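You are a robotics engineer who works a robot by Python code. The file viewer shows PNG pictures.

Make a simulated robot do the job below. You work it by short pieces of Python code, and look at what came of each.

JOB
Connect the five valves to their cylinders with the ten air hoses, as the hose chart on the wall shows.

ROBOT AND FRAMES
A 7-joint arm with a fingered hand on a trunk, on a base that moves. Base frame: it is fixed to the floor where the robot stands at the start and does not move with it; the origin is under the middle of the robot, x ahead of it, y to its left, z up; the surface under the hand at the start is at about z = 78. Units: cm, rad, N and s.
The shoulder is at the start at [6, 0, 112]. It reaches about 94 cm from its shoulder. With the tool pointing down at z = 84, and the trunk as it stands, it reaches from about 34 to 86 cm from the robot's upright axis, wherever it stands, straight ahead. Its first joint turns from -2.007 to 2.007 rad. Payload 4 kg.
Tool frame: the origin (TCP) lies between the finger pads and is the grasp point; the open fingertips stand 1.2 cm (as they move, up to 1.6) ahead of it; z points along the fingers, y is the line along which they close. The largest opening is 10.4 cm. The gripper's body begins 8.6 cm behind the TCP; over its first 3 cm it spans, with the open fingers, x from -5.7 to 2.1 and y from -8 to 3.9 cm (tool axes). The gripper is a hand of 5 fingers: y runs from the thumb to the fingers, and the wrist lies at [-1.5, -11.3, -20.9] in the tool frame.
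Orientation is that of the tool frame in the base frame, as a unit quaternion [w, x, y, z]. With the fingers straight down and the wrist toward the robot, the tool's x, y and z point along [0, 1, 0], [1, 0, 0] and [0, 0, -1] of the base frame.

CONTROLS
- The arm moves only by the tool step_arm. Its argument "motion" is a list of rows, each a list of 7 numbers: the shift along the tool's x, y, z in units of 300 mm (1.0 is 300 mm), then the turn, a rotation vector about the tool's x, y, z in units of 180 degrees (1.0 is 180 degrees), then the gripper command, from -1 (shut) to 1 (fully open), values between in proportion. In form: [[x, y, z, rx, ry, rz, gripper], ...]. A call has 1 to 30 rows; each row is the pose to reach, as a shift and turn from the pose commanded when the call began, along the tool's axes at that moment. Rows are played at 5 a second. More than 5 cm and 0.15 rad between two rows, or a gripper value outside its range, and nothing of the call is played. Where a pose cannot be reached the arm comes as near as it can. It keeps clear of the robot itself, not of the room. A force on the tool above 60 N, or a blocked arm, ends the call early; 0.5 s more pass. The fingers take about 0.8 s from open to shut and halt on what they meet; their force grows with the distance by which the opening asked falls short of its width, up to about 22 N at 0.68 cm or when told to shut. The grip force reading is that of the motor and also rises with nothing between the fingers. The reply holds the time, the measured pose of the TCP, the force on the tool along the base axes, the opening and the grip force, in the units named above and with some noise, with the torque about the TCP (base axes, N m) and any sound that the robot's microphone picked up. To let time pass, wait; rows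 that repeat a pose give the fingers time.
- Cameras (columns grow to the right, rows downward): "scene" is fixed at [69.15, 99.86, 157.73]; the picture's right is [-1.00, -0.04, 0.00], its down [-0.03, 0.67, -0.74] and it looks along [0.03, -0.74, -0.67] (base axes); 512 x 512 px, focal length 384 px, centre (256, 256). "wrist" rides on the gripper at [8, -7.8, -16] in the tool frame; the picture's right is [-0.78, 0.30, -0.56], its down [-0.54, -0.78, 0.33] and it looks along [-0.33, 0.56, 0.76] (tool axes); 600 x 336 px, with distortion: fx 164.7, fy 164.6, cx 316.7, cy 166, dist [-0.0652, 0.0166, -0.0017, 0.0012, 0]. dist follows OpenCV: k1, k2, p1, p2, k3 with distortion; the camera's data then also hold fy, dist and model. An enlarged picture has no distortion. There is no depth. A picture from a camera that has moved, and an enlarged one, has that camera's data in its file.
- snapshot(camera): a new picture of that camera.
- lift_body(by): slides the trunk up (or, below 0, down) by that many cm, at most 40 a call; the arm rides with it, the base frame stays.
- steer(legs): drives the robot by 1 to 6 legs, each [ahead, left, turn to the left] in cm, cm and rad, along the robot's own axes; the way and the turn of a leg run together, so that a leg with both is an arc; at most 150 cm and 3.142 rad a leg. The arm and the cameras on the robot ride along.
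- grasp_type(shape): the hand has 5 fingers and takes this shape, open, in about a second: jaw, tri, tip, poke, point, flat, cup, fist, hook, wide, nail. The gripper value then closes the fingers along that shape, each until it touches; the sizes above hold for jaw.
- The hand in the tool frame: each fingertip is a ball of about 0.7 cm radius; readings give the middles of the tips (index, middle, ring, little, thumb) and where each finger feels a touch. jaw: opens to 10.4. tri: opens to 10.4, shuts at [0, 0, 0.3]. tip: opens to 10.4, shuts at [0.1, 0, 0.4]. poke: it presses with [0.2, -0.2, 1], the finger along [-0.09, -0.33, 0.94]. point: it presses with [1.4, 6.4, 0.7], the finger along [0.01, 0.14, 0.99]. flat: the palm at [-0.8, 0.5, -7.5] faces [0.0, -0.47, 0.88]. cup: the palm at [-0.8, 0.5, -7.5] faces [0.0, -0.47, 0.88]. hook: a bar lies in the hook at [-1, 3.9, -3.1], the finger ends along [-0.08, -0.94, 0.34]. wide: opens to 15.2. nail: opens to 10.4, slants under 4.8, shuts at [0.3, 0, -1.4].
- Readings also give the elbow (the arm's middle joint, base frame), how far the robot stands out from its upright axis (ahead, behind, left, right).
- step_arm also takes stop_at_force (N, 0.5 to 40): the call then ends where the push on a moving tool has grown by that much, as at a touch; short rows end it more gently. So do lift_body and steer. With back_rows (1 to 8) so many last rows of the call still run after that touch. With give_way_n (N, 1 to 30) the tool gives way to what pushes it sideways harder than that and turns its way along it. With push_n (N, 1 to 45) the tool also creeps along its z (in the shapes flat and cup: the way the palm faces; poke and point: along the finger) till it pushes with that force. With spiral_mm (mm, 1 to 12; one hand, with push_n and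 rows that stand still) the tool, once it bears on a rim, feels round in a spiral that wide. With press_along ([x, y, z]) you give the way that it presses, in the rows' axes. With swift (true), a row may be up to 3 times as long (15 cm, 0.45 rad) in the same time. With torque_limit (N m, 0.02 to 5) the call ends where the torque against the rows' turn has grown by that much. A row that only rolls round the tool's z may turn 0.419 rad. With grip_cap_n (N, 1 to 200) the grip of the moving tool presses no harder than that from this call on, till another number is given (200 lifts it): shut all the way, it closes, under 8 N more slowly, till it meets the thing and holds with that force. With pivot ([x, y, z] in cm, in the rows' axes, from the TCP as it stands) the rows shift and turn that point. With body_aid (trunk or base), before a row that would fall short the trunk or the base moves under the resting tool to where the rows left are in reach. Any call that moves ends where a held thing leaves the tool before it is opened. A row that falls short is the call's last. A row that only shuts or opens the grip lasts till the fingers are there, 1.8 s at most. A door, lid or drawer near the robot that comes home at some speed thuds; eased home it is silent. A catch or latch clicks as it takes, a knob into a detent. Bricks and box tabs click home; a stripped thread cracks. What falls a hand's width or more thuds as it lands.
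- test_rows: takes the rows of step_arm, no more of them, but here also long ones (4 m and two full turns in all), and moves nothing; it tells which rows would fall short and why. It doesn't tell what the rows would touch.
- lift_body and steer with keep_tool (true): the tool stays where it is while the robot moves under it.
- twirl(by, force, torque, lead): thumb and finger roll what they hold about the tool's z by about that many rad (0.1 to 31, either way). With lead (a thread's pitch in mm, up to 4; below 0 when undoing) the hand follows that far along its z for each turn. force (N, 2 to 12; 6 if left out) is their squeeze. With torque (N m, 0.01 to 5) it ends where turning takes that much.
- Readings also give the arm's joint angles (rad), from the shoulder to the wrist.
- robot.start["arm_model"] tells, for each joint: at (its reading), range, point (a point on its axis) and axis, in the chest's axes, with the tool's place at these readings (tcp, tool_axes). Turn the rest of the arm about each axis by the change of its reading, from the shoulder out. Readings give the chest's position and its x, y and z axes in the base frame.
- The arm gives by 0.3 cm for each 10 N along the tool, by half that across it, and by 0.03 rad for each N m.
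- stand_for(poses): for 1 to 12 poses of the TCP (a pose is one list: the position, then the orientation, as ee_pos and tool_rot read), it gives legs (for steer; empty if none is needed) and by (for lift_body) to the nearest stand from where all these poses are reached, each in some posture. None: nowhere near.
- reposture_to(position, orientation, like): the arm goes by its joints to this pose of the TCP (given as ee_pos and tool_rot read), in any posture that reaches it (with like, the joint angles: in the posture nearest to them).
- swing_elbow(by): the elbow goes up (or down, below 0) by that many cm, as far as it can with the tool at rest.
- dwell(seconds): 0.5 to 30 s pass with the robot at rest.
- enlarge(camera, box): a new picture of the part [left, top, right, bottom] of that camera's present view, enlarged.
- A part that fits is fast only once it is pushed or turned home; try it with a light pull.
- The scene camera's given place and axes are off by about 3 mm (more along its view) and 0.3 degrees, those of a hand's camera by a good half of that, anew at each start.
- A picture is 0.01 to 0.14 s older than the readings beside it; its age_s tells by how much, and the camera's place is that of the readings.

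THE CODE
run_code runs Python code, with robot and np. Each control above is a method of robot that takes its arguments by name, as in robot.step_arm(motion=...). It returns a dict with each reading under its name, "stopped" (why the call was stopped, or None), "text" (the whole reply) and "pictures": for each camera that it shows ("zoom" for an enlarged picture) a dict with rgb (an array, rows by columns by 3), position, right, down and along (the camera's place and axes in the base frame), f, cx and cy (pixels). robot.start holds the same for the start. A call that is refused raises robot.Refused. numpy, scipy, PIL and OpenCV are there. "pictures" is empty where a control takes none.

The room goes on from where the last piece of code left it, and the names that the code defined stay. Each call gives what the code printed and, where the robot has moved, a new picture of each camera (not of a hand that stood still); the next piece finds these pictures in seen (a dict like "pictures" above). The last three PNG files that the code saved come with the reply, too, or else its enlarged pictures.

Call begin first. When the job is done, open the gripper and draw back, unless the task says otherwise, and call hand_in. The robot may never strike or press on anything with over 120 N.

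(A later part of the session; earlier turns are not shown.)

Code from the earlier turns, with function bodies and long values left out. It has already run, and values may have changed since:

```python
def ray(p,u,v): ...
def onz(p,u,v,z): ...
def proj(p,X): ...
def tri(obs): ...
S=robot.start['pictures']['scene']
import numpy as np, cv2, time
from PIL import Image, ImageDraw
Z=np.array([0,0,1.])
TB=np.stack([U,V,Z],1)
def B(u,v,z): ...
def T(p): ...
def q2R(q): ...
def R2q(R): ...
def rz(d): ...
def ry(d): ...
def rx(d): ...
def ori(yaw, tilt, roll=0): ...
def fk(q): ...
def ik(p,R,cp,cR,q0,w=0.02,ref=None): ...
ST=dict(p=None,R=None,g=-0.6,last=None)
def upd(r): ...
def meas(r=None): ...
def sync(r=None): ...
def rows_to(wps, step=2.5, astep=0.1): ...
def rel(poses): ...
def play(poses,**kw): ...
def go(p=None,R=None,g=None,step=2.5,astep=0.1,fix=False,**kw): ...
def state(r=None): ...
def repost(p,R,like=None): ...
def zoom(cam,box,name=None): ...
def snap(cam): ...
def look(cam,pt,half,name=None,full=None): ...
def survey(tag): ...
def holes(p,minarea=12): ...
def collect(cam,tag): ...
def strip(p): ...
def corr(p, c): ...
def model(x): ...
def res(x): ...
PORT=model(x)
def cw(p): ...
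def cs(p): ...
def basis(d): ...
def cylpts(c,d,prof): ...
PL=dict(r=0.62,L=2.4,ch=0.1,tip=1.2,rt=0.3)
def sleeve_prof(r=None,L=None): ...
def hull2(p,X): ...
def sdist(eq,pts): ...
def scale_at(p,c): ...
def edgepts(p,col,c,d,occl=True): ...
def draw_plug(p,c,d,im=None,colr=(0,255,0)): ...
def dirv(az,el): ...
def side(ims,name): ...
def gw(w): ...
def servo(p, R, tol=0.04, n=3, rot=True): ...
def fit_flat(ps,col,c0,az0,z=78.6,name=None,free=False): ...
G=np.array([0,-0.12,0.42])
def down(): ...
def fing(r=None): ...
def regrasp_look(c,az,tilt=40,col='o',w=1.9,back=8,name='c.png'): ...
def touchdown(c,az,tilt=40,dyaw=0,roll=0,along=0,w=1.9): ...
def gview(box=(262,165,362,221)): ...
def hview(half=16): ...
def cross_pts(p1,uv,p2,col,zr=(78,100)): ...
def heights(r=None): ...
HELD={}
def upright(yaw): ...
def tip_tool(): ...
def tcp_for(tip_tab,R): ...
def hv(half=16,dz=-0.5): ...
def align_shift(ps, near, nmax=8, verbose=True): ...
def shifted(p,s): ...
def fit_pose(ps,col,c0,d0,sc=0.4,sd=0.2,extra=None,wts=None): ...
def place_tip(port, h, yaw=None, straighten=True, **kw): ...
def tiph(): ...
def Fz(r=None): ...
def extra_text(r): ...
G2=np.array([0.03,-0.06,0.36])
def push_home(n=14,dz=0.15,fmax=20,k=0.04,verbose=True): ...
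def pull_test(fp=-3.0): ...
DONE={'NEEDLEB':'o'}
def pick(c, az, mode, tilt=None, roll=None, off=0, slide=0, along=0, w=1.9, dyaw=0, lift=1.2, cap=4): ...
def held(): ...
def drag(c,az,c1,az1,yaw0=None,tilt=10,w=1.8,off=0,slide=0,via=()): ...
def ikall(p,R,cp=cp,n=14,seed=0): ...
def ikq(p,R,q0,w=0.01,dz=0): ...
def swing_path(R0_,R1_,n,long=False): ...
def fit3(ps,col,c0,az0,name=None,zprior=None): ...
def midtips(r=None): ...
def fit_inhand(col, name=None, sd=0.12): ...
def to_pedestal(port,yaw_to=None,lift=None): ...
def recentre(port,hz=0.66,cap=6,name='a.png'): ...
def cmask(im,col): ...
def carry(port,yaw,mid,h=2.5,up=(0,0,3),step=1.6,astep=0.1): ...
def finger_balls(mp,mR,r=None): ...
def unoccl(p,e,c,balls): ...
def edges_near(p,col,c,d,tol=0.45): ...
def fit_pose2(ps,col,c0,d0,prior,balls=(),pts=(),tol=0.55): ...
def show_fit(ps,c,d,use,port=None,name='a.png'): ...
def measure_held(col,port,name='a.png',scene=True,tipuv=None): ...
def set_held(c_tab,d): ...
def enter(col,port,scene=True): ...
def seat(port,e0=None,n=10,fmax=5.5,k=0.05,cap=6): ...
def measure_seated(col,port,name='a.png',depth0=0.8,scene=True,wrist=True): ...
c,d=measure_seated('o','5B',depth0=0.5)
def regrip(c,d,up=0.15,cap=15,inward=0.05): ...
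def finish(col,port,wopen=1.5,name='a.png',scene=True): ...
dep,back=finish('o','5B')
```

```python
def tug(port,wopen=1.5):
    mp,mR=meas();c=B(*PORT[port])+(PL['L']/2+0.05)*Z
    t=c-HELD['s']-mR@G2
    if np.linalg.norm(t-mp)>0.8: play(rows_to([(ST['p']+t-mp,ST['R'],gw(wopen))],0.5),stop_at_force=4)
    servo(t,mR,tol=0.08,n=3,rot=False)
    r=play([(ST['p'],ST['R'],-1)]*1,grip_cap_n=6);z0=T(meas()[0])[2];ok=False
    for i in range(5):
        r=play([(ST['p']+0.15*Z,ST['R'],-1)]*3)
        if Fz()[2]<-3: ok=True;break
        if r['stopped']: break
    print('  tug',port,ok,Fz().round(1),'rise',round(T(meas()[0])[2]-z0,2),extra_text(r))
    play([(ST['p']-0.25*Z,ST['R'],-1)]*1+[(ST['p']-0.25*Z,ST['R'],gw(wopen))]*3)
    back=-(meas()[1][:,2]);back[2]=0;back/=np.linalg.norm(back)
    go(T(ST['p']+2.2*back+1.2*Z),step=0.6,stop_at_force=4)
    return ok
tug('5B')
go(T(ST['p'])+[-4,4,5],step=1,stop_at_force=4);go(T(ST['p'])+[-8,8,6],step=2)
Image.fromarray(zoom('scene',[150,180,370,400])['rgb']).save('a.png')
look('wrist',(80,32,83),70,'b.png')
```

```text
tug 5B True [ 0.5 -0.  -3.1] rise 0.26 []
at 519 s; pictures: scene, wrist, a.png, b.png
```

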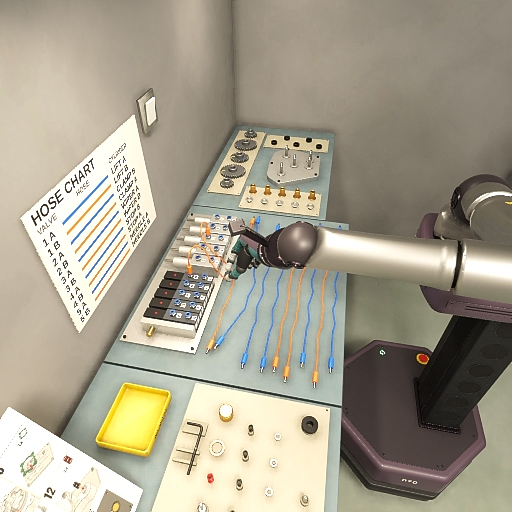

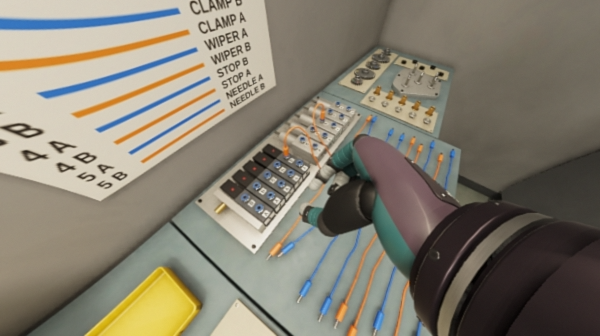

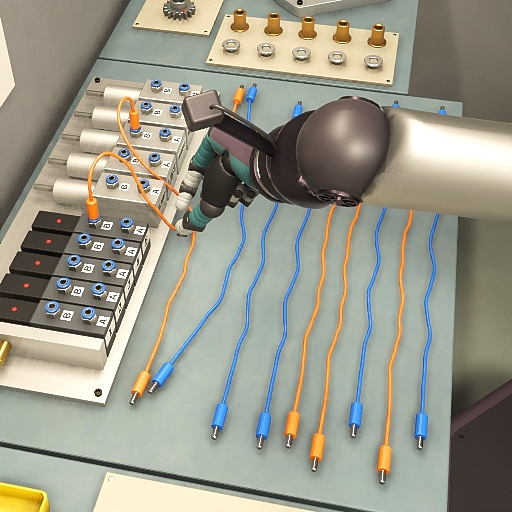

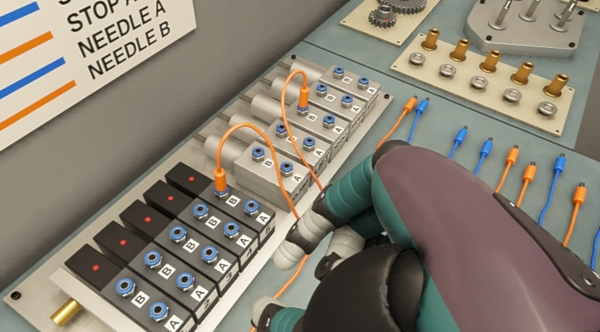

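```python
lib6=r'''
HANDPOLY=np.array([[296,205],[306,175],[322,150],[345,132],[372,130],[420,165],[470,195],[600,215],[600,336],[405,336],[400,270],[365,228],[330,242],[296,226]],np.int32)
def scan_view():
    f=cw(snap('wrist'));out=[]
    for box in ((100,20,400,188),(100,168,400,336)):
        out.append(cw(zoom('wrist',box)))
    return f,out
def scan(poses,R=None,scene=True):
    views=[]
    for p in poses:
        go(p,R,step=3);upd(robot.dwell(seconds=.5));f,zs=scan_view();s=align_shift(zs,np.array([82,35,84.]),nmax=20,verbose=False)
        views.append((shifted(f,s),[shifted(z,s) for z in zs]))
    return views
def carve(views,sv=(),ur=(66,97),vr=(4,64),zr=(78,97),dx=0.25,cols='ob',frac=0.85):
    gu,gv,gz=[np.arange(a,b,dx) for a,b in (ur,vr,zr)]
    P=np.stack(np.meshgrid(gu,gv,gz,indexing='ij'),-1).reshape(-1,3).astype(np.float32);out={}
    hm=np.zeros((336,600),np.uint8);cv2.fillPoly(hm,[HANDPOLY],1)
    for col in cols:
        X=P;hit=np.zeros(len(X),np.int8);miss=np.zeros(len(X),np.int8)
        for f,zs in list(views)+[(None,[s]) for s in sv]:
            Xb=X@TB.T;vis=np.zeros(len(X),bool);h=np.zeros(len(X),bool)
            for z in zs:
                m=cv2.dilate(cmask(z['rgb'],col),np.ones((3,3),np.uint8));H,W=m.shape;q=proj(z,Xb)
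                ins=(q[:,0]>=0)&(q[:,0]<W)&(q[:,1]>=0)&(q[:,1]<H)&((Xb-z['position'])@z['along']>3)
                vis|=ins;h[ins]|=m[q[ins,1].astype(int),q[ins,0].astype(int)]>0
            if f is not None:
                q=proj(f,Xb[vis]);q[:,0]=np.clip(q[:,0],0,599);q[:,1]=np.clip(q[:,1],0,335)
                v2=hm[q[:,1].astype(int),q[:,0].astype(int)]==0;idx=np.where(vis)[0];vis[idx[~v2]]=False
            hit+=(h&vis);miss+=(~h&vis);k=miss<=1;X,hit,miss=X[k],hit[k],miss[k]
        k=((miss==0)&(hit>=3))|((miss==1)&(hit>=5));out[col]=X[k]
    return out
def plot_map(vox,name,ur=(66,97),vr=(4,64),sc=16):
    W=int((vr[1]-vr[0])*sc);H=int((ur[1]-ur[0])*sc);ims=[]
    def px(u,v): return int((vr[1]-v)*sc),int((ur[1]-u)*sc)
    for col,X in vox.items():
        im=np.full((H,W,3),255,np.uint8)
        for g in range(int(np.ceil(vr[0]/5))*5,int(vr[1]),5): cv2.line(im,px(ur[0],g),px(ur[1],g),(225,225,225));cv2.putText(im,str(g),(px(ur[0],g)[0]-8,H-4),0,0.4,(0,0,0))
        for g in range(int(np.ceil(ur[0]/5))*5,int(ur[1]),5): cv2.line(im,px(g,vr[0]),px(g,vr[1]),(225,225,225));cv2.putText(im,str(g),(2,px(g,vr[1])[1]+4),0,0.4,(0,0,0))
        for k,p in PORT.items(): cv2.circle(im,px(p[0],p[1]),int(0.7*sc),(0,0,0),2 if k in DONE else 1)
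        X=X[np.argsort(X[:,2])];cm=cv2.applyColorMap(np.clip((X[:,2]-78)/16*255,0,255).astype(np.uint8)[:,None],cv2.COLORMAP_TURBO)[:,0,::-1] if len(X) else []
        for x,c in zip(X,cm): cv2.circle(im,px(x[0],x[1]),2,tuple(int(a) for a in c),-1)
        for i,z in enumerate(range(78,95,2)):
            c=cv2.applyColorMap(np.array([[int((z-78)/16*255)]],np.uint8),cv2.COLORMAP_TURBO)[0,0,::-1];cv2.putText(im,str(z),(40+26*i,14),0,0.45,tuple(int(a) for a in c),2)
        cv2.putText(im,col,(W-20,14),0,0.6,(0,0,0),2);ims.append(im)
    Image.fromarray(np.concatenate(ims,0)).save(name)
'''
exec(lib6)
t0=time.time()
views=scan([(76,42,100),(86,42,100),(86,25,100),(76,25,100),(68,30,98),(80,10,100)],ori(-70,20))
vox=carve(views);print(time.time()-t0,{k:len(v) for k,v in vox.items()});plot_map(vox,'a.png')
side([views[2][1][0]['rgb'],views[2][1][1]['rgb']],'b.png')
```

```text
33.120418548583984 {'o': 4305, 'b': 1060}
at 531 s; pictures: scene, wrist, a.png, b.png
```

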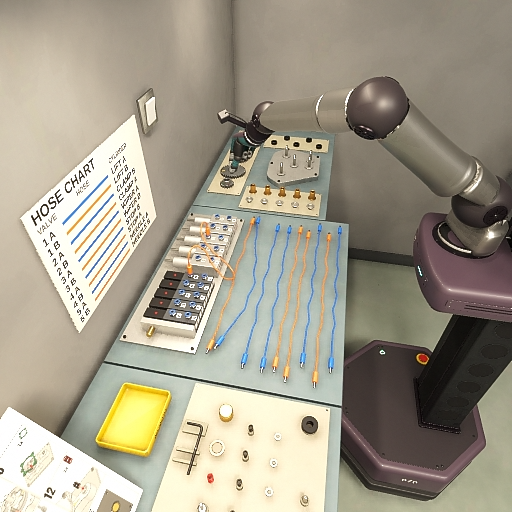

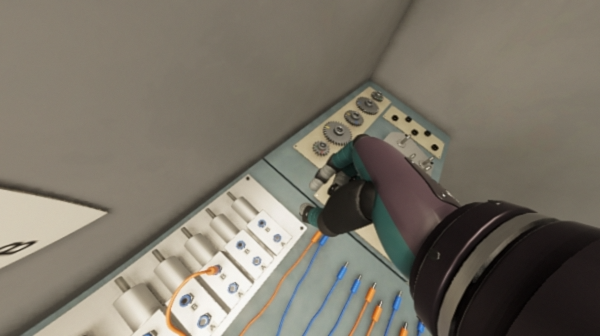

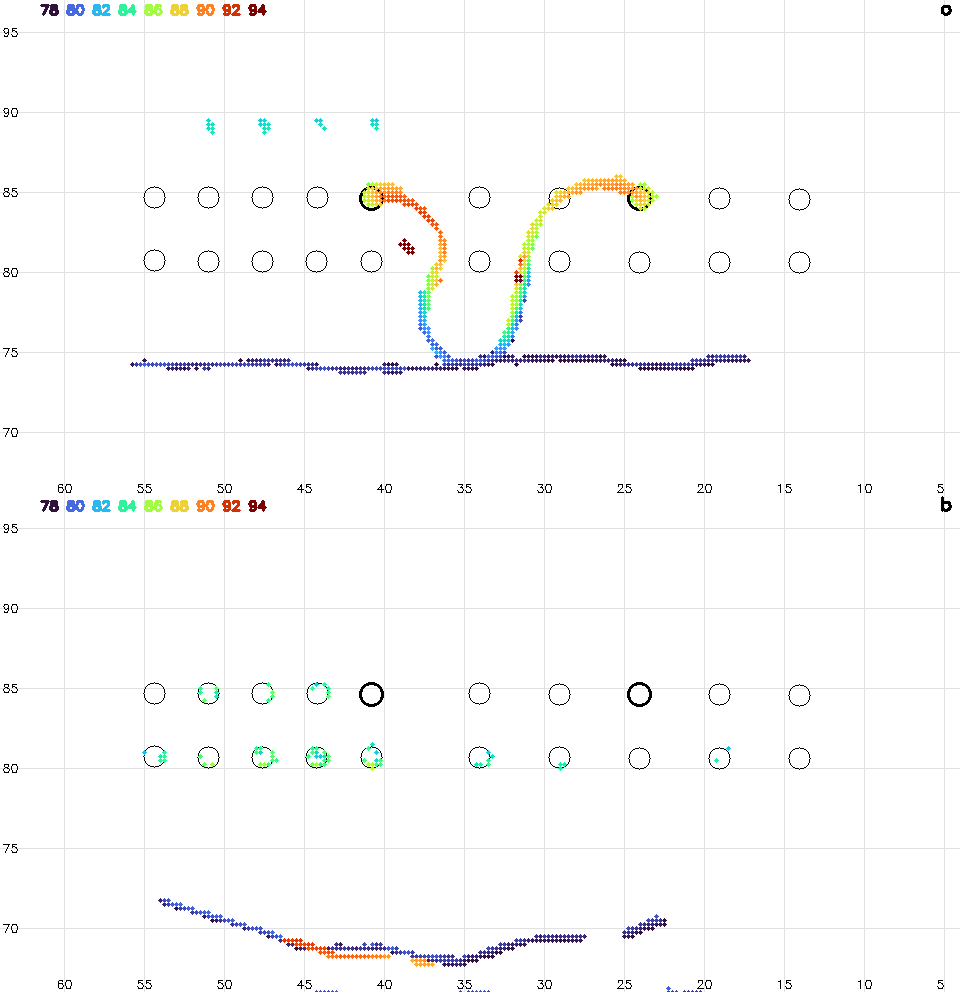

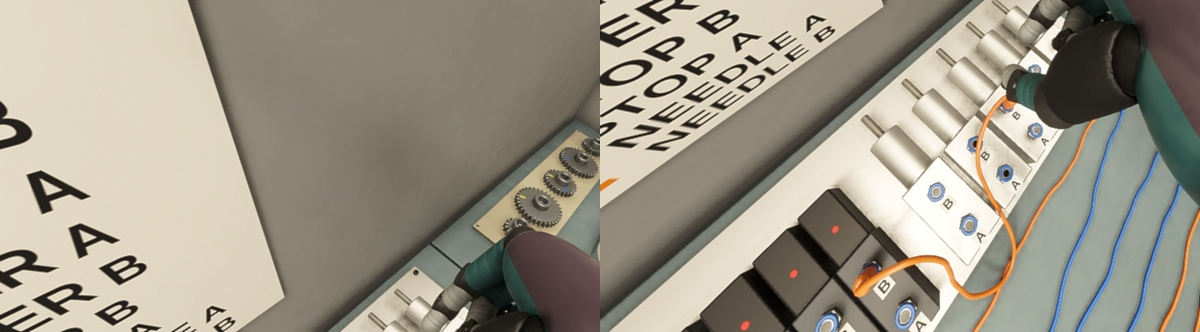

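```python
def scene_view(box=(160,205,290,335)):
    p=cs(zoom('scene',box));return shifted(p,align_shift([p],np.array([82,35,84.]),nmax=20,verbose=False))
sv=scene_view()
def local_carve(views,sv,ctr,col,rad=3,dx=0.12):
    v=carve(views,sv,(ctr[0]-rad,ctr[0]+rad),(ctr[1]-rad,ctr[1]+rad),(max(78,ctr[2]-rad),ctr[2]+rad),dx,col)[col]
    # keep what the scene views agree on
    for s in sv:
        m=cv2.dilate(cmask(s['rgb'],col),np.ones((3,3),np.uint8));q=np.clip(proj(s,v@TB.T),0,511).astype(int);v=v[m[q[:,1],q[:,0]]>0]
    return v
def hose_at(X,p,r=0.9):
    p=np.array(p,float)
    for i in range(4):
        Y=X[np.linalg.norm(X-p,axis=1)<r]
        if len(Y)<4: return None,None,0
        m=Y.mean(0);d=np.linalg.svd(Y-m,full_matrices=False)[2][0];p=m+d*((p-m)@d)
    return p,d,len(Y)
X=local_carve(views,[sv],(76.5,33,81),'o',4.5)
for p in [(75.3,32.5,79.5),(76,32,80.2),(77,31.8,81.2),(78,31.5,82.3),(75.5,37,80),(77,37.5,81)]: print(p,hose_at(X,p))
Image.fromarray(sv['rgb']).save('a.png')
```

```text
(75.3, 32.5, 79.5) (array([75.444, 32.609, 79.427]), array([ 0.636, -0.381,  0.671], dtype=float32), 607)
(76, 32, 80.2) (array([76.179, 32.224, 80.122]), array([ 0.645, -0.268,  0.716], dtype=float32), 586)
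(77, 31.8, 81.2) (array([77.144, 31.923, 81.056]), array([ 0.767, -0.195,  0.611], dtype=float32), 484)
(78, 31.5, 82.3) (array([78.311, 31.6  , 81.97 ]), array([ 0.679, -0.162,  0.716], dtype=float32), 504)
(75.5, 37, 80) (array([75.621, 36.947, 79.859]), array([0.724, 0.456, 0.518], dtype=float32), 164)
(77, 37.5, 81) (array([76.696, 37.356, 81.191]), array([0.448, 0.056, 0.892], dtype=float32), 69)
at 531 s; pictures: a.png
```

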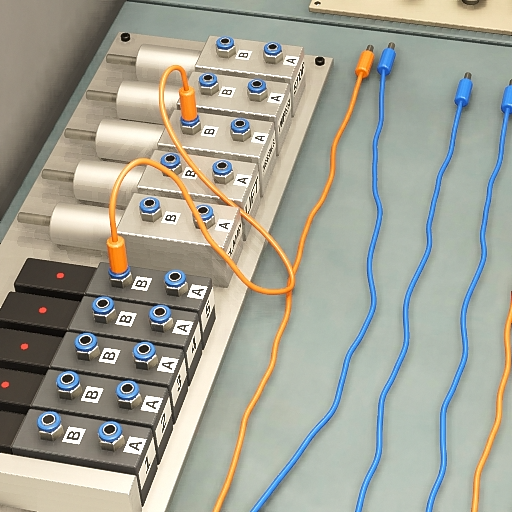

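```python
def pinch_hose(p,R,w=2.0,inward=0.1,back=5,cap=9):
    pg=B(*p)-R@(G2-np.array([0,0,inward]));z=R[:,2]
    go(T(pg-back*z)+[0,0,4],R,gw(w),step=2);go(T(pg-3*z),step=1.2);servo(pg-3*z,R,n=2,tol=0.1)
    r=go(T(ST['p']+3*z),step=0.5,stop_at_force=2.5)
    print('at',(T(meas()[0]+meas()[1]@G2)-p).round(2),Fz().round(1));i0=gview()['rgb']
    r=play([(ST['p'],ST['R'],-1)]*1,grip_cap_n=cap);r=upd(robot.dwell(seconds=.5));fing()
    return i0,gview()['rgb']
go((74,32,98),ori(-100,35),step=3)
i0,i1=pinch_hose((76.2,32.2,80.1),ori(-100,35))
r=go(T(ST['p'])+[0,0,6],step=1,stop_at_force=4);fing()
side([i0,i1],'a.png');look('wrist',(80,33,86),50,'b.png')
```

```text
at [ 0.19 -0.17 -0.01] [ 0.4 -0.7  0. ]
  w 0.0 gf 8.8 idx [0.38, 0.32, 0.39] thb [0.11, -0.71, 0.43] touch None
  w 0.0 gf 8.9 idx [0.16, 0.3, 0.44] thb [-0.47, -0.53, 0.27] touch None
at 545 s; pictures: scene, wrist, a.png, b.png
```

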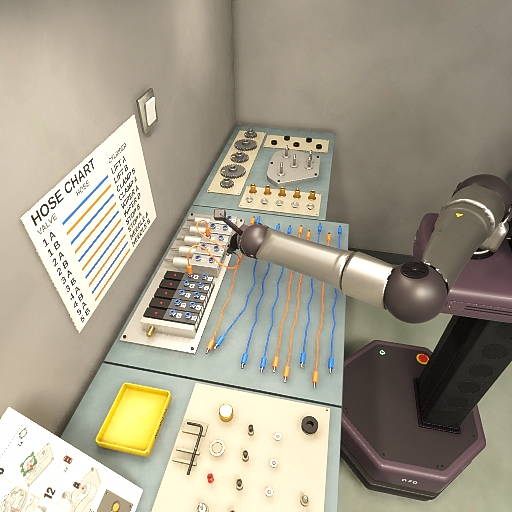

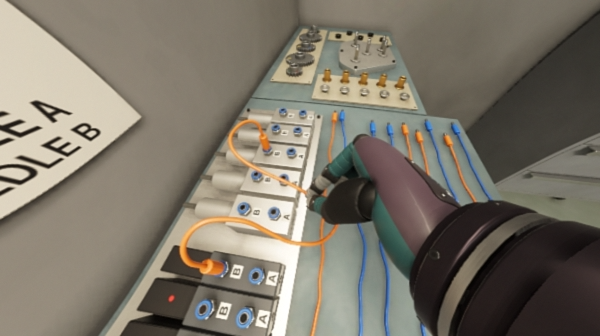

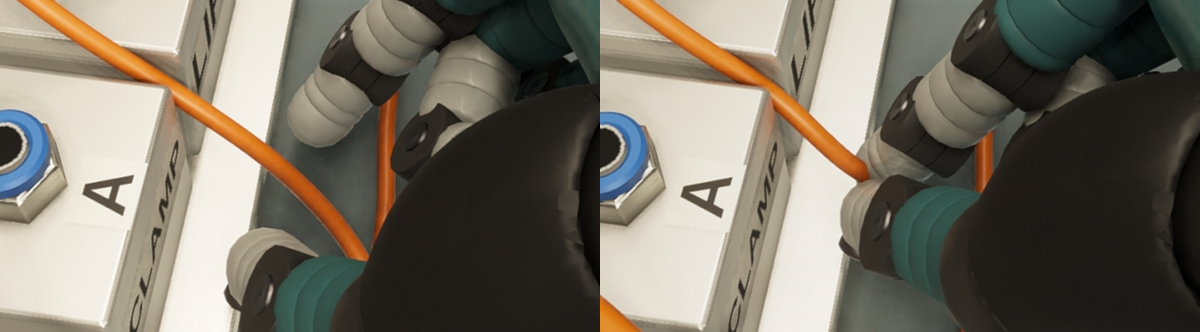

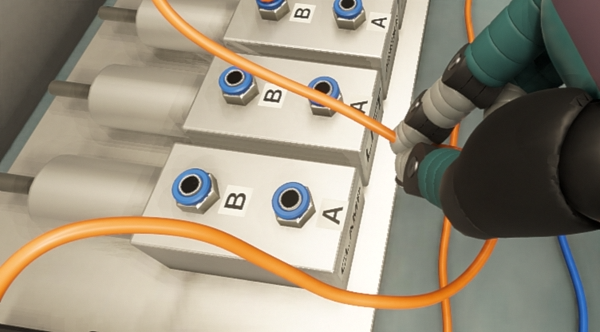

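```python
ims=[]
for p,R in [((77,32,95),ori(-100,35)),((85,32,101),ori(-100,35)),((93,32,97),ori(-100,30)),((94,32,90),ori(-100,30))]:
    r=go(p,R,step=1.2,stop_at_force=5);print(Fz().round(1));ims.append(cv2.resize(zoom('wrist',(130,100,430,268))['rgb'],None,fx=.8,fy=.8))
    if r['stopped']:break
side(ims[:2],'a.png');side(ims[2:],'b.png');Image.fromarray(zoom('scene',(140,185,290,335))['rgb']).save('c.png')
```

```text
[-0.5  1.  -0.2]
[-0.9  0.5 -0.1]
[ 0.3 -0.1 -0.5]
[0.7 0.3 0.7]
at 561 s; pictures: scene, wrist, a.png, b.png, c.png
```

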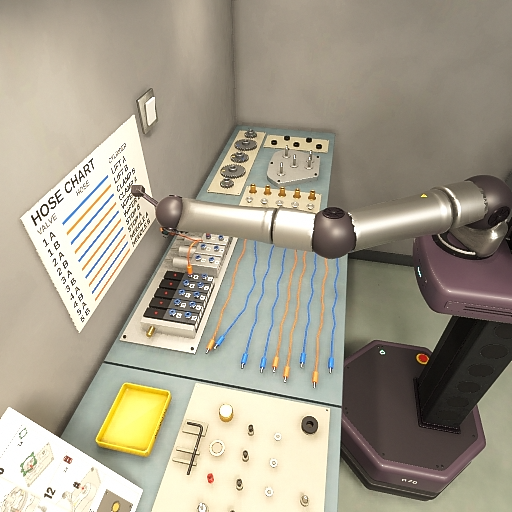

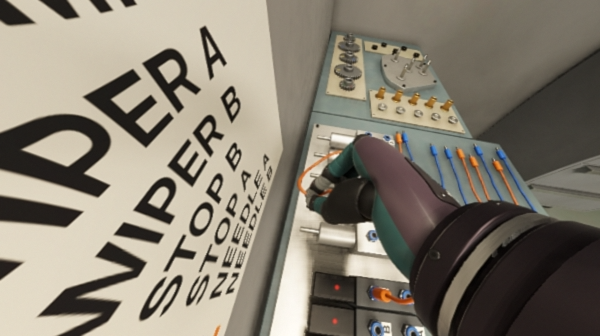

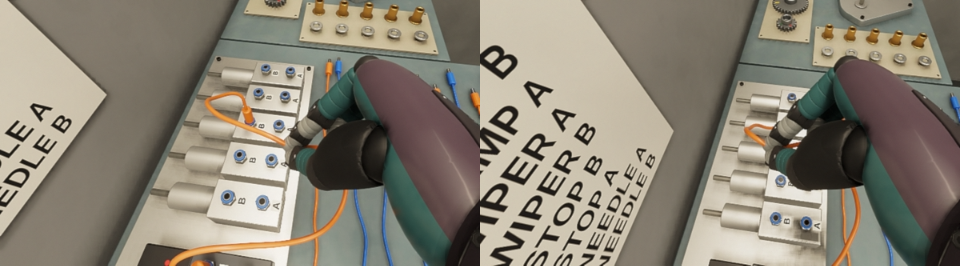

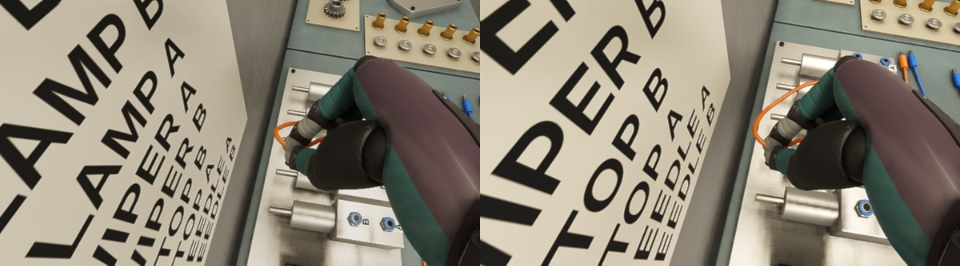

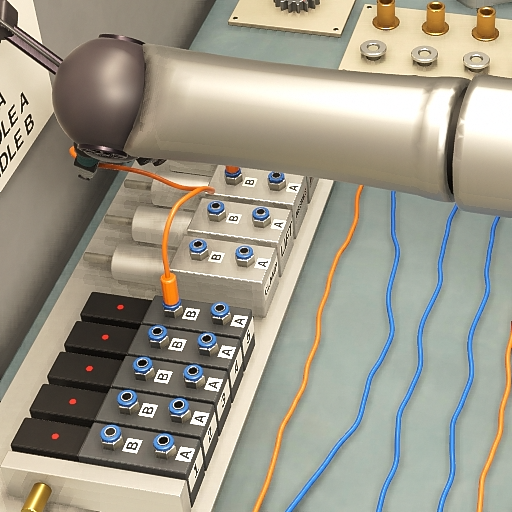

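```python
r=go((93.5,33,86.5),ori(-100,30),step=1,stop_at_force=4)
play([(ST['p'],ST['R'],gw(3.0))]*3);r=go(T(ST['p'])+[-1,0,10],step=1.2,stop_at_force=4);go((78,25,104),ori(-70,45),step=2.5);go((72,12,104),step=3);upd(robot.dwell(seconds=1))
Image.fromarray(zoom('scene',(140,185,290,335))['rgb']).save('c.png')
```

```text
at 574 s; pictures: scene, wrist, c.png
```

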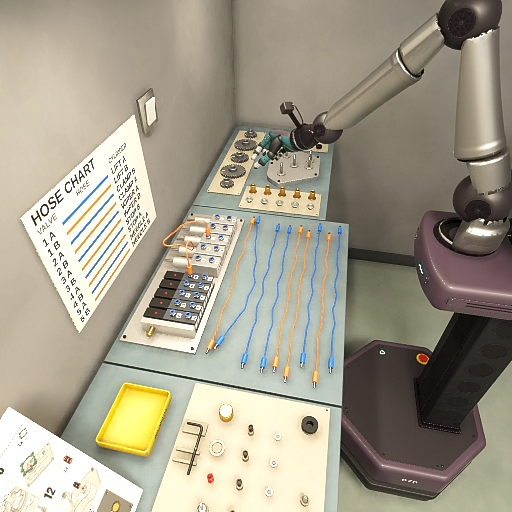

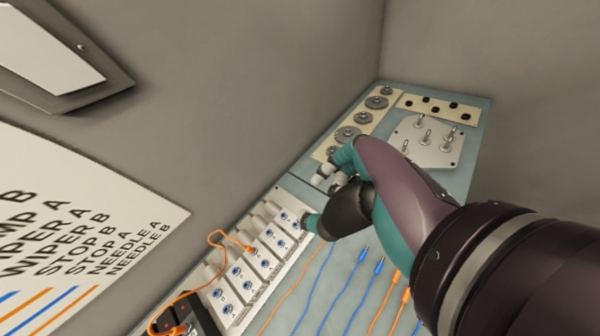

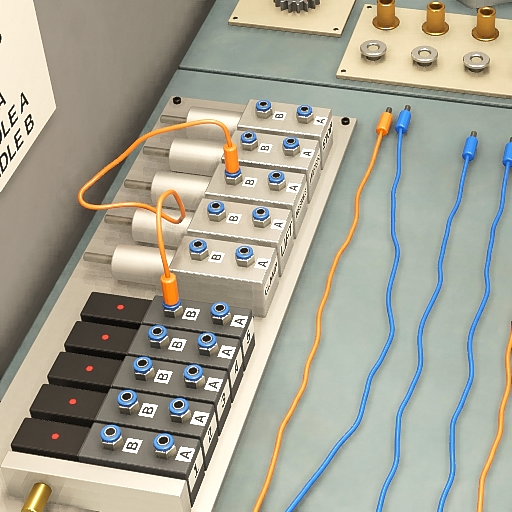

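```python
SS=np.array(align_shift([cs(zoom('scene',(160,205,290,335)))],np.array([82,35,84.]),nmax=20))
def topview(ur=(42,80),vr=(2,68),sc=16,z=78.5,name='a.png',tiles=2):
    W=int((vr[1]-vr[0])*sc);H=int((ur[1]-ur[0])*sc)
    vv,uu=np.meshgrid(vr[1]-(np.arange(W)+.5)/sc,ur[1]-(np.arange(H)+.5)/sc);X=np.stack([uu,vv,np.full_like(uu,z)],-1)@TB.T
    f=cs(S);out=np.zeros((H,W,3),np.uint8)
    for i in range(tiles):
        sl=slice(i*W//tiles,(i+1)*W//tiles);q=proj(f,X[:,sl].reshape(-1,3));lo,hi=q.min(0)-3,q.max(0)+3;h=(hi-lo).max()/2;m=(lo+hi)/2
        p=shifted(cs(zoom('scene',[m[0]-h,m[1]-h,m[0]+h,m[1]+h])),SS);q=(proj(p,X[:,sl])-.5).astype(np.float32)
        out[:,sl]=cv2.remap(p['rgb'],q[...,0],q[...,1],cv2.INTER_CUBIC)
    st=5 if sc<30 else 2
    for g in range(int(np.ceil(vr[0]/st))*st,int(vr[1]),st):
        x=int((vr[1]-g)*sc);cv2.line(out,(x,H-8),(x,H),(0,0,0));cv2.putText(out,str(g),(x-8,H-10),0,0.4,(0,0,0))
    for g in range(int(np.ceil(ur[0]/st))*st,int(ur[1]),st):
        y=int((ur[1]-g)*sc);cv2.line(out,(0,y),(8,y),(0,0,0));cv2.putText(out,str(g),(10,y+4),0,0.4,(0,0,0))
        for g2 in range(int(np.ceil(vr[0]/st))*st,int(vr[1]),st): cv2.circle(out,(int((vr[1]-g2)*sc),y),1,(0,0,0),-1)
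    if name: Image.fromarray(out).save(name)
    return out
topview()
```

```text
align 18 [-0.    0.01  0.  ] res 0.018
at 574 s; pictures: a.png
```

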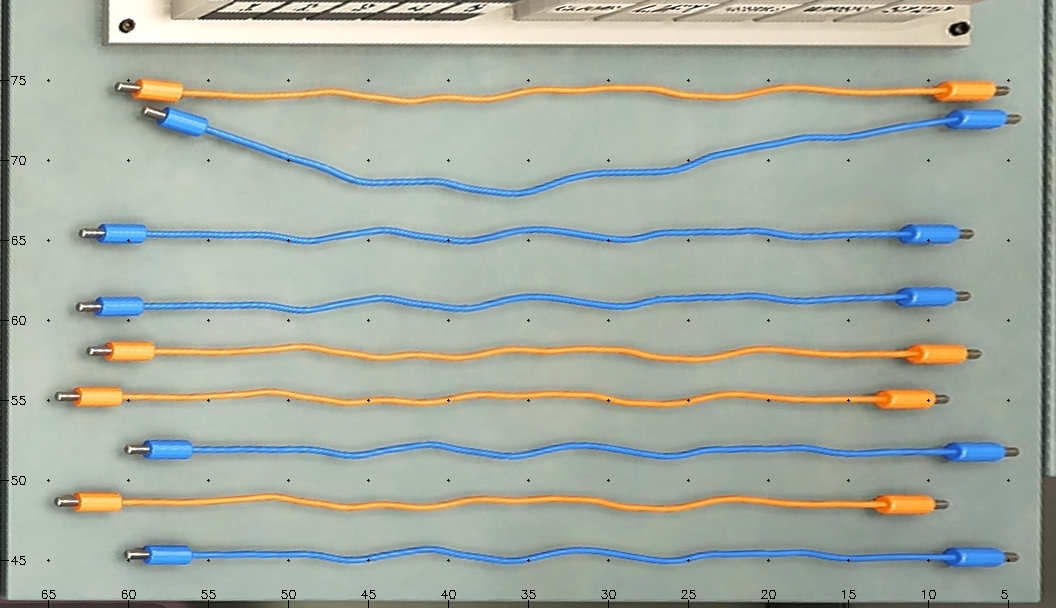

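```python
def nudge(start,end,z=79.4,w=2.0,finger=None,fstop=4,yaw=None,tilt=5):
    # a fingertip ball goes down at start and sweeps to end; the other finger runs ahead of it
    s=np.array([*start,z]);e=np.array([*end,z]);a=np.degrees(np.arctan2(*(e-s)[1::-1]))
    if finger is None: finger='thumb' if abs(a)<=90 else 'index'
    if yaw is None: yaw=a if finger=='thumb' else (a+360)%360-180
    R=ori(yaw,tilt);b=np.array([0,-(w/2+0.85),0.3]) if finger=='thumb' else np.array([0,w/2+0.7,0.42]);pg=B(*s)-R@b
    go(T(pg)+[0,0,5],R,gw(w),step=2.5);go(T(pg)+[0,0,1.6],step=1.2);servo(pg+1.6*Z,R,n=2,tol=0.1)
    r=go(T(ST['p'])-[0,0,1.6],step=0.25,stop_at_force=fstop);print(' nudge down',heights(),Fz().round(1))
    r=go(T(ST['p'])+e-s,step=0.35,stop_at_force=fstop);print(' nudge end',Fz().round(1))
    go(T(ST['p'])+(s-e)/np.linalg.norm(s-e)*0.2+[0,0,4],step=1.2)
go((68,15,96),ori(0,5),step=3)
nudge((73.55,7.0),(69.9,7.0))
go((68,30,92),step=3);go((70,55,88),step=3)
nudge((73.7,56.0),(70.1,56.3),yaw=-8)
go((62,50,96),step=3);go((66,-5,104),ori(-40,20),step=3.5)
topview(ur=(56,80))
```

```text
nudge down [79.42, 79.55] [-0.6 -0.2 -0.2]
 nudge end [ 0.8 -0.2 -0.7]
 nudge down [79.5, 79.63] [-0.2 -0.   0.4]
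STOPPED: stopped in row 9: the force on the tool changed by as much as was asked; the commanded pose now lies on the row's line, as far along as the tool got
 nudge end [-0.6  0.4 -0.1]
at 609 s; pictures: scene, wrist, a.png
```

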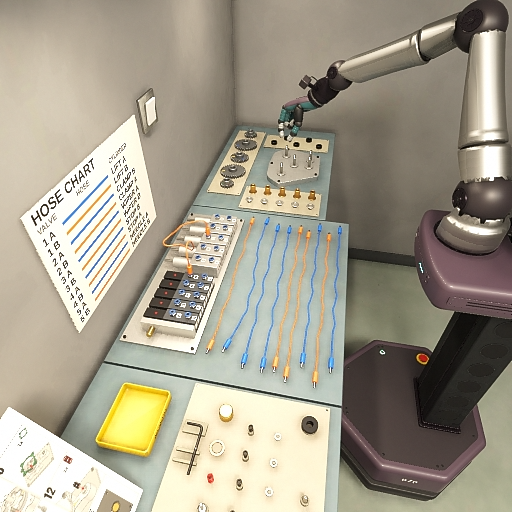

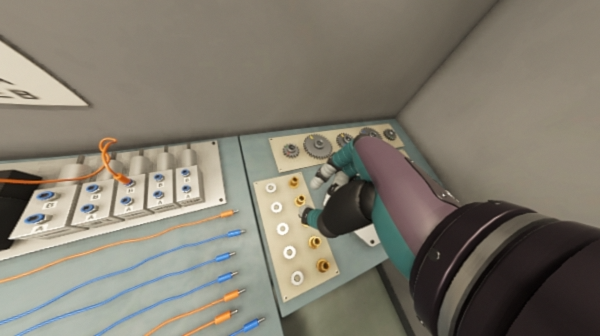

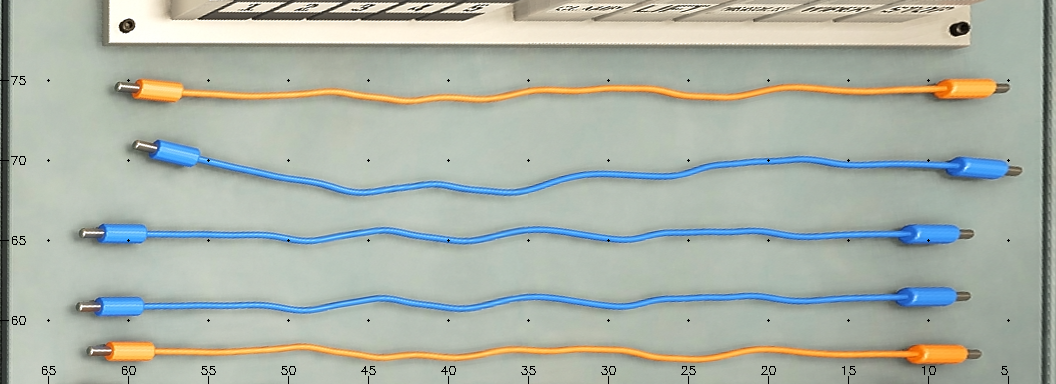

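```python
def find(col,c0,az0,name=None,half=26):
    pb=shifted(cs(look('scene',(c0[0],c0[1],78.6),half)),SS);return fit_flat([pb],col,(c0[0],c0[1],78.6),az0,name=name)
c,az=find('o',(74.4,58),90)
go((66,30,98),ori(-5,5),step=3.5);go((72,57,88),step=3)
drag(c,az,(73.6,61.5),50,yaw0=az-90-6,tilt=8,w=1.7,off=-0.15,via=[((74.0,60),78)])
go((62,50,96),step=3);go((66,10,104),ori(-40,20),step=3.5)
topview(ur=(56,80))
```

```text
plug [74.3 58.2 78.6] az 84.2 el 0 res 0.48
STOPPED: stopped in row 11: the force on the tool changed by as much as was asked; the commanded pose now lies on the row's line, as far along as the tool got
[78.91, 79.01] [-0.2 -0.1  0.8]
  w 0.54 gf 2.8 idx [0.13, 1.21, 0.34] thb [-0.02, -1.07, 0.3] touch [[-0.01, 0.69, 0.53], None, None, None, [0.02, -0.44, 0.47]]
[78.94, 79.04] [-0.5 -0.6 -0.3]
  w 0.56 gf 2.4 idx [0.13, 1.21, 0.34] thb [-0.02, -1.07, 0.3] touch [[0.05, 0.66, 0.56], None, None, None, [0.04, -0.39, 0.5]]
at 635 s; pictures: scene, wrist, a.png
```

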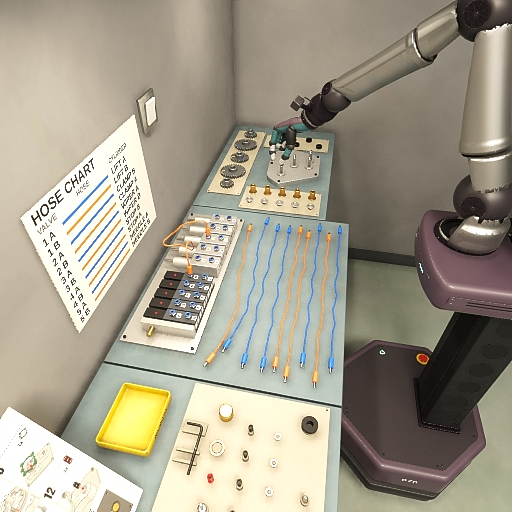

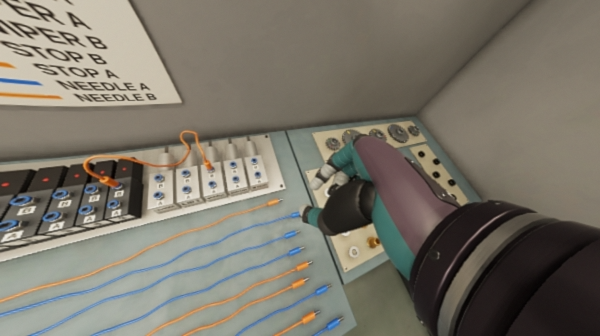

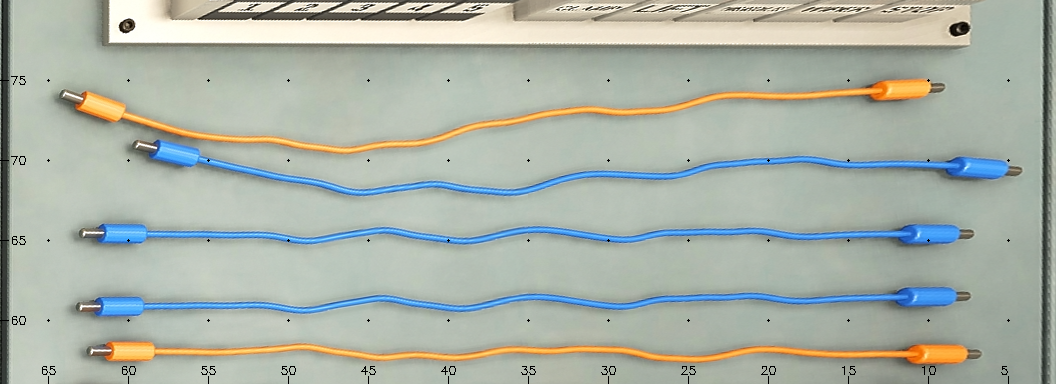

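```python
lib7=r'''
QL=[-0.55,1.2,-0.7,1.3,1.45,1.75,2.55];QR=[-0.6,1.1,-0.8,1.9,0.3,-0.1,0.1]
def set_posture(p,R,like):
    r=repost(p,R,like=like);ST['p'],ST['R']=B(*p),R
def pickQ(c,az,w=1.6,along=0,dyaw=0,off=0,slide=0,tilt=55,roll=-3,el=0,lift=1.8,name='a.png'):
    Rg=ori(az+90+dyaw,-tilt,roll);d=dirv(np.radians(az),np.radians(el));y=Rg[:,1].copy();y[2]=0;y/=np.linalg.norm(y)
    pg=B(*c)-Rg@G+along*d+off*y
    r=go(T(pg)+[0,0,4.5],Rg,gw(w),step=2)
    if r['stopped']: return False
    r=go(T(pg)+[0,0,1.6],step=0.8,stop_at_force=4)
    if r['stopped']: print('blocked above plug',Fz());fing();return False
    e=servo(pg+1.6*Z,Rg,n=2,tol=0.08)
    if slide:
        go(T(ST['p'])-[0,0,0.9],step=0.2,stop_at_force=2);go(T(ST['p']+slide*y),step=0.25,stop_at_force=4)
    r=go(T(ST['p'])-[0,0,2.2],step=0.12,stop_at_force=2);print(' down',e.round(2),heights(),Fz().round(1),r.get('touch'))
    r=play([(ST['p'],ST['R'],-1)]*1,grip_cap_n=2);r=upd(robot.dwell(seconds=.5));print(' shut',heights(),Fz().round(1),r['width'])
    for i in range(7):
        r=play([(ST['p']-0.1*Z,ST['R'],-1)]*3)
        if Fz()[2]>5: break
    print(' pressed',i+1,heights(),Fz().round(1));fing();ims=[gview()['rgb'][60:300,170:410]]
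    r=play([(ST['p'],ST['R'],-1)]*3,grip_cap_n=4)
    mp,mR=meas();mid=mp+mR@midtips();cc=mid+d*((B(*c)-mid)@d)-0.17*Z;yy=mR[:,1].copy();yy[2]=0;yy/=np.linalg.norm(yy);dd=d-0.5*yy*(d@yy);set_held(T(cc),dd/np.linalg.norm(dd))
    r=go(T(ST['p'])+[0,0,lift],step=0.3);fing()
    mp,mR=meas();ims.append(draw_plug(cw(gview()),mp+mR@HELD['c'],mR@HELD['d'])[60:300,170:410])
    if name: side(ims,name)
    l=ST['last'];print(' spread',round(l['fingertips'][0][1]-l['fingertips'][4][1],2))
    return held()
'''
exec(lib7)
c,az=find('o',(73.3,61.7),65)
go((64,45,100),ori(-10,10),step=3.5);set_posture((66,58,95),ori(az+90,-55,-3),QL);state()
print(pickQ(c,az));state()
```

```text
plug [73.28 61.78 78.6 ] az 71.1 el 0 res 0.35
t 641.7 tcp [66.09 58.08 94.93] F [-0.9 -0.2 -0.3] M [-0.03 -0.   -0.01] w 1.96 gf 0.0 q [-0.42  1.01 -0.49  1.39  1.36  1.72  2.68] elb [ 46.  45. 130.] chest [ 12.7  32.5 111.5]
STOPPED: stopped in row 16: the force on the tool changed by as much as was asked; the commanded pose now lies on the row's line, as far along as the tool got
 down [-0.09 -0.01 -0.11] [78.8, 78.8] [0.3 0.  2.3] [None, None, None, None, [0.17, -1.95, 1.16]]
 shut [78.62, 78.85] [ 0.5 -0.1  0.4] 0.8
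 pressed 4 [78.61, 78.89] [-1.  -0.2  6.6]
  w 1.01 gf 2.1 idx [0.22, 1.09, 0.45] thb [-0.12, -1.32, 0.22] touch [[0.29, 1.11, 1.02], None, None, None, [0.08, -1.09, 0.67]]
  w 1.16 gf 3.3 idx [0.22, 1.09, 0.45] thb [0.0, -1.29, 0.16] touch [[0.15, 0.45, 0.29], None, None, None, [0.05, -0.65, 0.24]]
 spread 2.38
True
t 657.3 tcp [72.87 61.48 80.51] F [ 0.7 -0.1 -0.4] M [-0.02  0.03 -0.02] w 1.16 gf 3.3 q [-0.32  1.48 -0.39  0.84  1.44  1.63  2.78] elb [ 51.  43. 115.] chest [ 12.7  32.5 111.6]
at 657 s; pictures: scene, wrist, a.png
```

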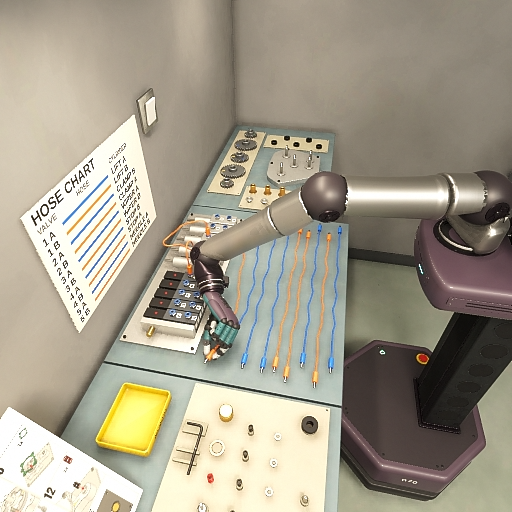

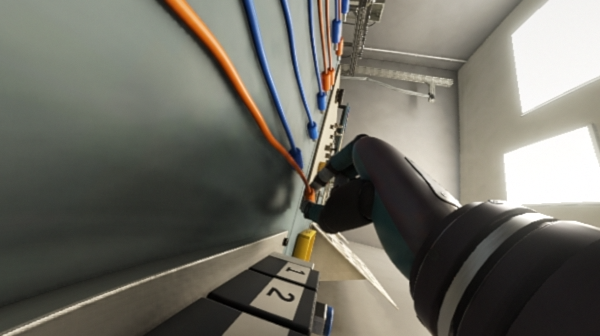

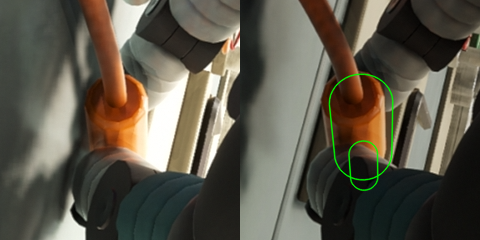

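```python
ok=carry('3B',-75,(73,54,86))
if ok: e,d=measure_held('o','3B')
```

```text
w 0.93 gf 3.5 idx [0.07, 0.96, 0.44] thb [-0.01, -1.32, 0.22] touch [[0.22, 0.56, 0.43], None, None, None, [0.09, -0.67, 0.29]]
t 667.8 tcp [84.34 47.48 89.26] F [-0.1 -0.3 -0.7] M [-0.01 -0.   -0.04] w 0.93 gf 2.4 q [-1.05  1.45 -1.24  1.33  0.75  0.57  1.69] elb [ 36.  63. 116.] chest [ 12.7  32.6 111.4]
  w 0.93 gf 2.4 idx [0.07, 0.96, 0.44] thb [0.08, -1.35, 0.31] touch [[0.22, 0.5, 0.38], None, None, None, [0.08, -0.67, 0.33]]
  align 8 [-0.13  0.16 -0.08] res 0.006
  align 8 [-0.02  0.04  0.05] res 0.008
  tip-port [0.06 0.35 2.43] lean [1.8 1.2] c [ 0.37 -0.11  0.27] d [-0.54  -0.005  0.842] off 0.18 n [133, 74]
at 668 s; pictures: scene, wrist, a.png
```

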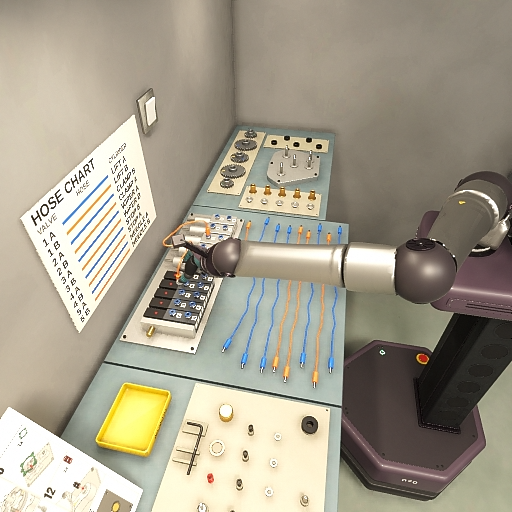

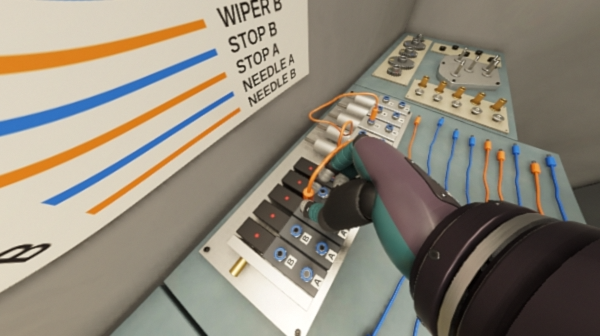

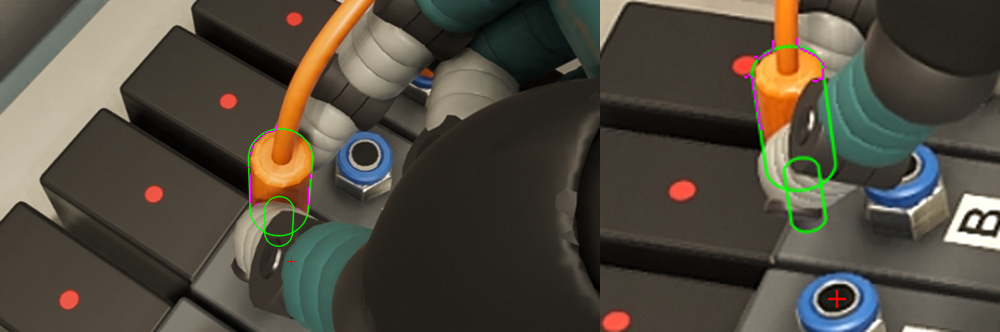

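```python
def stage_in(col,port,scene=True):
    dep=enter(col,port,scene)
    if not held(): print('LOST');return False
    e,d=measure_held(col,port,None,scene)
    dep=seat(port,e if np.hypot(*e[:2])>0.08 and e[2]>-0.3 else None)
    e,d=measure_held(col,port,'b.png',scene);return -e[2]>0.38 and held()
def stage_home(col,port,scene=True,wopen=1.5,depth0=0.5):
    if held():
        r=play([(ST['p']+min(0.05*Fz()[2],0.3)*Z,ST['R'],-1)]*2);r=play([(ST['p'],ST['R'],gw(wopen))]*3)
    c,d=measure_seated(col,port,'a.png',depth0=depth0,scene=scene)
    if not regrip(c,d): print('regrip failed');return False
    log=push_home(n=18,fmax=19)
    snapd=any('snap' in s for l in log for s in l[2])
    if not snapd: print('NO SNAP');return False
    push_home(n=1,fmax=14)
    r=play([(ST['p']+min(0.055*Fz()[2],0.7)*Z,ST['R'],-1)]*2,grip_cap_n=8);r=play([(ST['p'],ST['R'],gw(wopen))]*3)
    ok=tug(port,wopen)
    c,d=measure_seated(col,port,'c.png',depth0=1.15,scene=scene)
    dep=PORT[port][2]-T(c+d*(PL['L']/2+PL['tip']))[2]
    if dep>1.0: DONE[port]=col
    print('RESULT',port,'snap',snapd,'tug',ok,'depth',round(dep,2));return dep>1.0
ok=stage_in('o','3B');print(ok)
if ok: stage_home('o','3B')
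```

```text
align 8 [-0.06  0.1  -0.04] res 0.008
  align 7 [-0.02  0.04  0.04] res 0.007
  tip-port [ 0.02 -0.14  0.77] lean [ 1.  -0.5] c [ 0.22 -0.2   0.34] d [-0.529  0.004  0.849] off 0.1 n [126, 78]
STOPPED: stopped in row 10: the force on the tool changed by as much as was asked; the commanded pose now lies on the row's line, as far along as the tool got
  entered [ 0.07  0.16 -0.31] [0.1 0.8 1. ]
  w 0.96 gf 3.0 idx [0.07, 0.96, 0.44] thb [0.13, -1.19, 0.27] touch [[0.25, 0.51, 0.45], None, None, None, [0.12, -0.48, 0.33]]
  align 6 [-0.13  0.18 -0.15] res 0.003
  align 7 [-0.01  0.03  0.03] res 0.006
  tip-port [-0.1   0.02 -0.2 ] lean [-3.8 -0.6] c [0.38 0.04 0.19] d [-0.594 -0.015  0.804] off 0.13 n [130, 70]
   seat [-0.08  0.   -0.22] [ 0.  -0.1  0.9] 0.96 3.5 []
   seat [-0.11 -0.05 -0.3 ] [ 0.1 -0.1  2.2] 0.89 6.1 []
   seat [-0.09 -0.09 -0.33] [-0.1  0.2  3.5] 0.75 5.8 []
   seat [-0.09 -0.1  -0.44] [-0.1  0.2  3.9] 0.75 5.9 []
   seat [-0.01 -0.04 -0.55] [-1.2 -0.5  5. ] 0.75 6.1 []
   seat [-0.06 -0.07 -0.6 ] [-0.7 -0.3  6. ] 0.75 6.3 []
  align 6 [-0.22  0.15 -0.01] res 0.004
  align 7 [ 0.01 -0.02 -0.03] res 0.009
  tip-port [-0.03 -0.04 -0.53] lean [-3.5 -0.7] c [0.44 0.01 0.31] d [-0.593 -0.011  0.805] off 0.28 n [119, 66]
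True
  align 6 [-0.12  0.3  -0.09] res 0.003
  align 6 [-0.01  0.01  0.01] res 0.006
   3B tip-port [ 0.  -0.  -0.5] lean [-2.2  0.6] n [274, 101]
  w 0.04 gf 5.0 idx [0.11, 1.03, 0.42] thb [-0.04, -1.15, 0.38] touch [[0.12, 0.47, 0.53], None, None, None, [0.05, -0.68, 0.41]]
  regrip [ 0.05 -0.02  0.03] [-0.7  0.4  0.8] [-0.4  0.5  1.3]
  w 0.13 gf 14.8 idx [0.16, 0.98, 0.49] thb [-0.04, -1.15, 0.38] touch [[0.12, 0.46, 0.37], None, None, None, [0.01, -0.69, 0.36]]
   [84.66 47.17 86.68] tips [84.93 47.3  86.37] F [-0.6  0.5  3.2] 0.13 15.1 []
   [84.63 47.35 86.75] tips [84.9  47.47 86.44] F [-0.7  1.7  5.1] 0.13 14.7 []
   [84.65 47.36 86.72] tips [84.92 47.49 86.41] F [-0.8  1.   8. ] 0.13 14.9 []
   [84.71 47.17 86.65] tips [85.03 47.29 86.37] F [-1.3  0.8  9.8] 0.13 15.3 []
   [84.58 47.26 86.47] tips [84.9  47.38 86.19] F [-0.1  0.3  9.4] 0.13 15.3 []
   [84.59 47.29 86.43] tips [84.89 47.43 86.17] F [-0.8  0.1 11.2] 0.13 15.1 []
   [84.62 47.28 86.45] tips [84.92 47.42 86.19] F [ 0.1 -0.6 11.2] 0.13 15.4 []
   [84.64 47.3  86.4 ] tips [84.94 47.44 86.14] F [-0.2 -0.4 12.5] 0.13 14.7 []
   [84.62 47.27 85.98] tips [84.92 47.41 85.72] F [-0.5  0.2 10.1] 0.13 15.4 ['heard: snap']
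   [84.6  47.26 85.95] tips [84.97 47.42 85.62] F [ 0.4  1.  11.8] 0.14 14.8 []
  tug 3B True [-0.1  2.4 -3.1] rise -0.03 []
  align 6 [-0.22  0.2  -0.07] res 0.012
  align 7 [-0.01  0.03  0.04] res 0.008
   3B tip-port [-0.01  0.04 -1.23] lean [-0.5  3.2] n [242, 172]
RESULT 3B snap True tug True depth 1.23
at 704 s; pictures: scene, wrist, b.png, a.png, c.png
```

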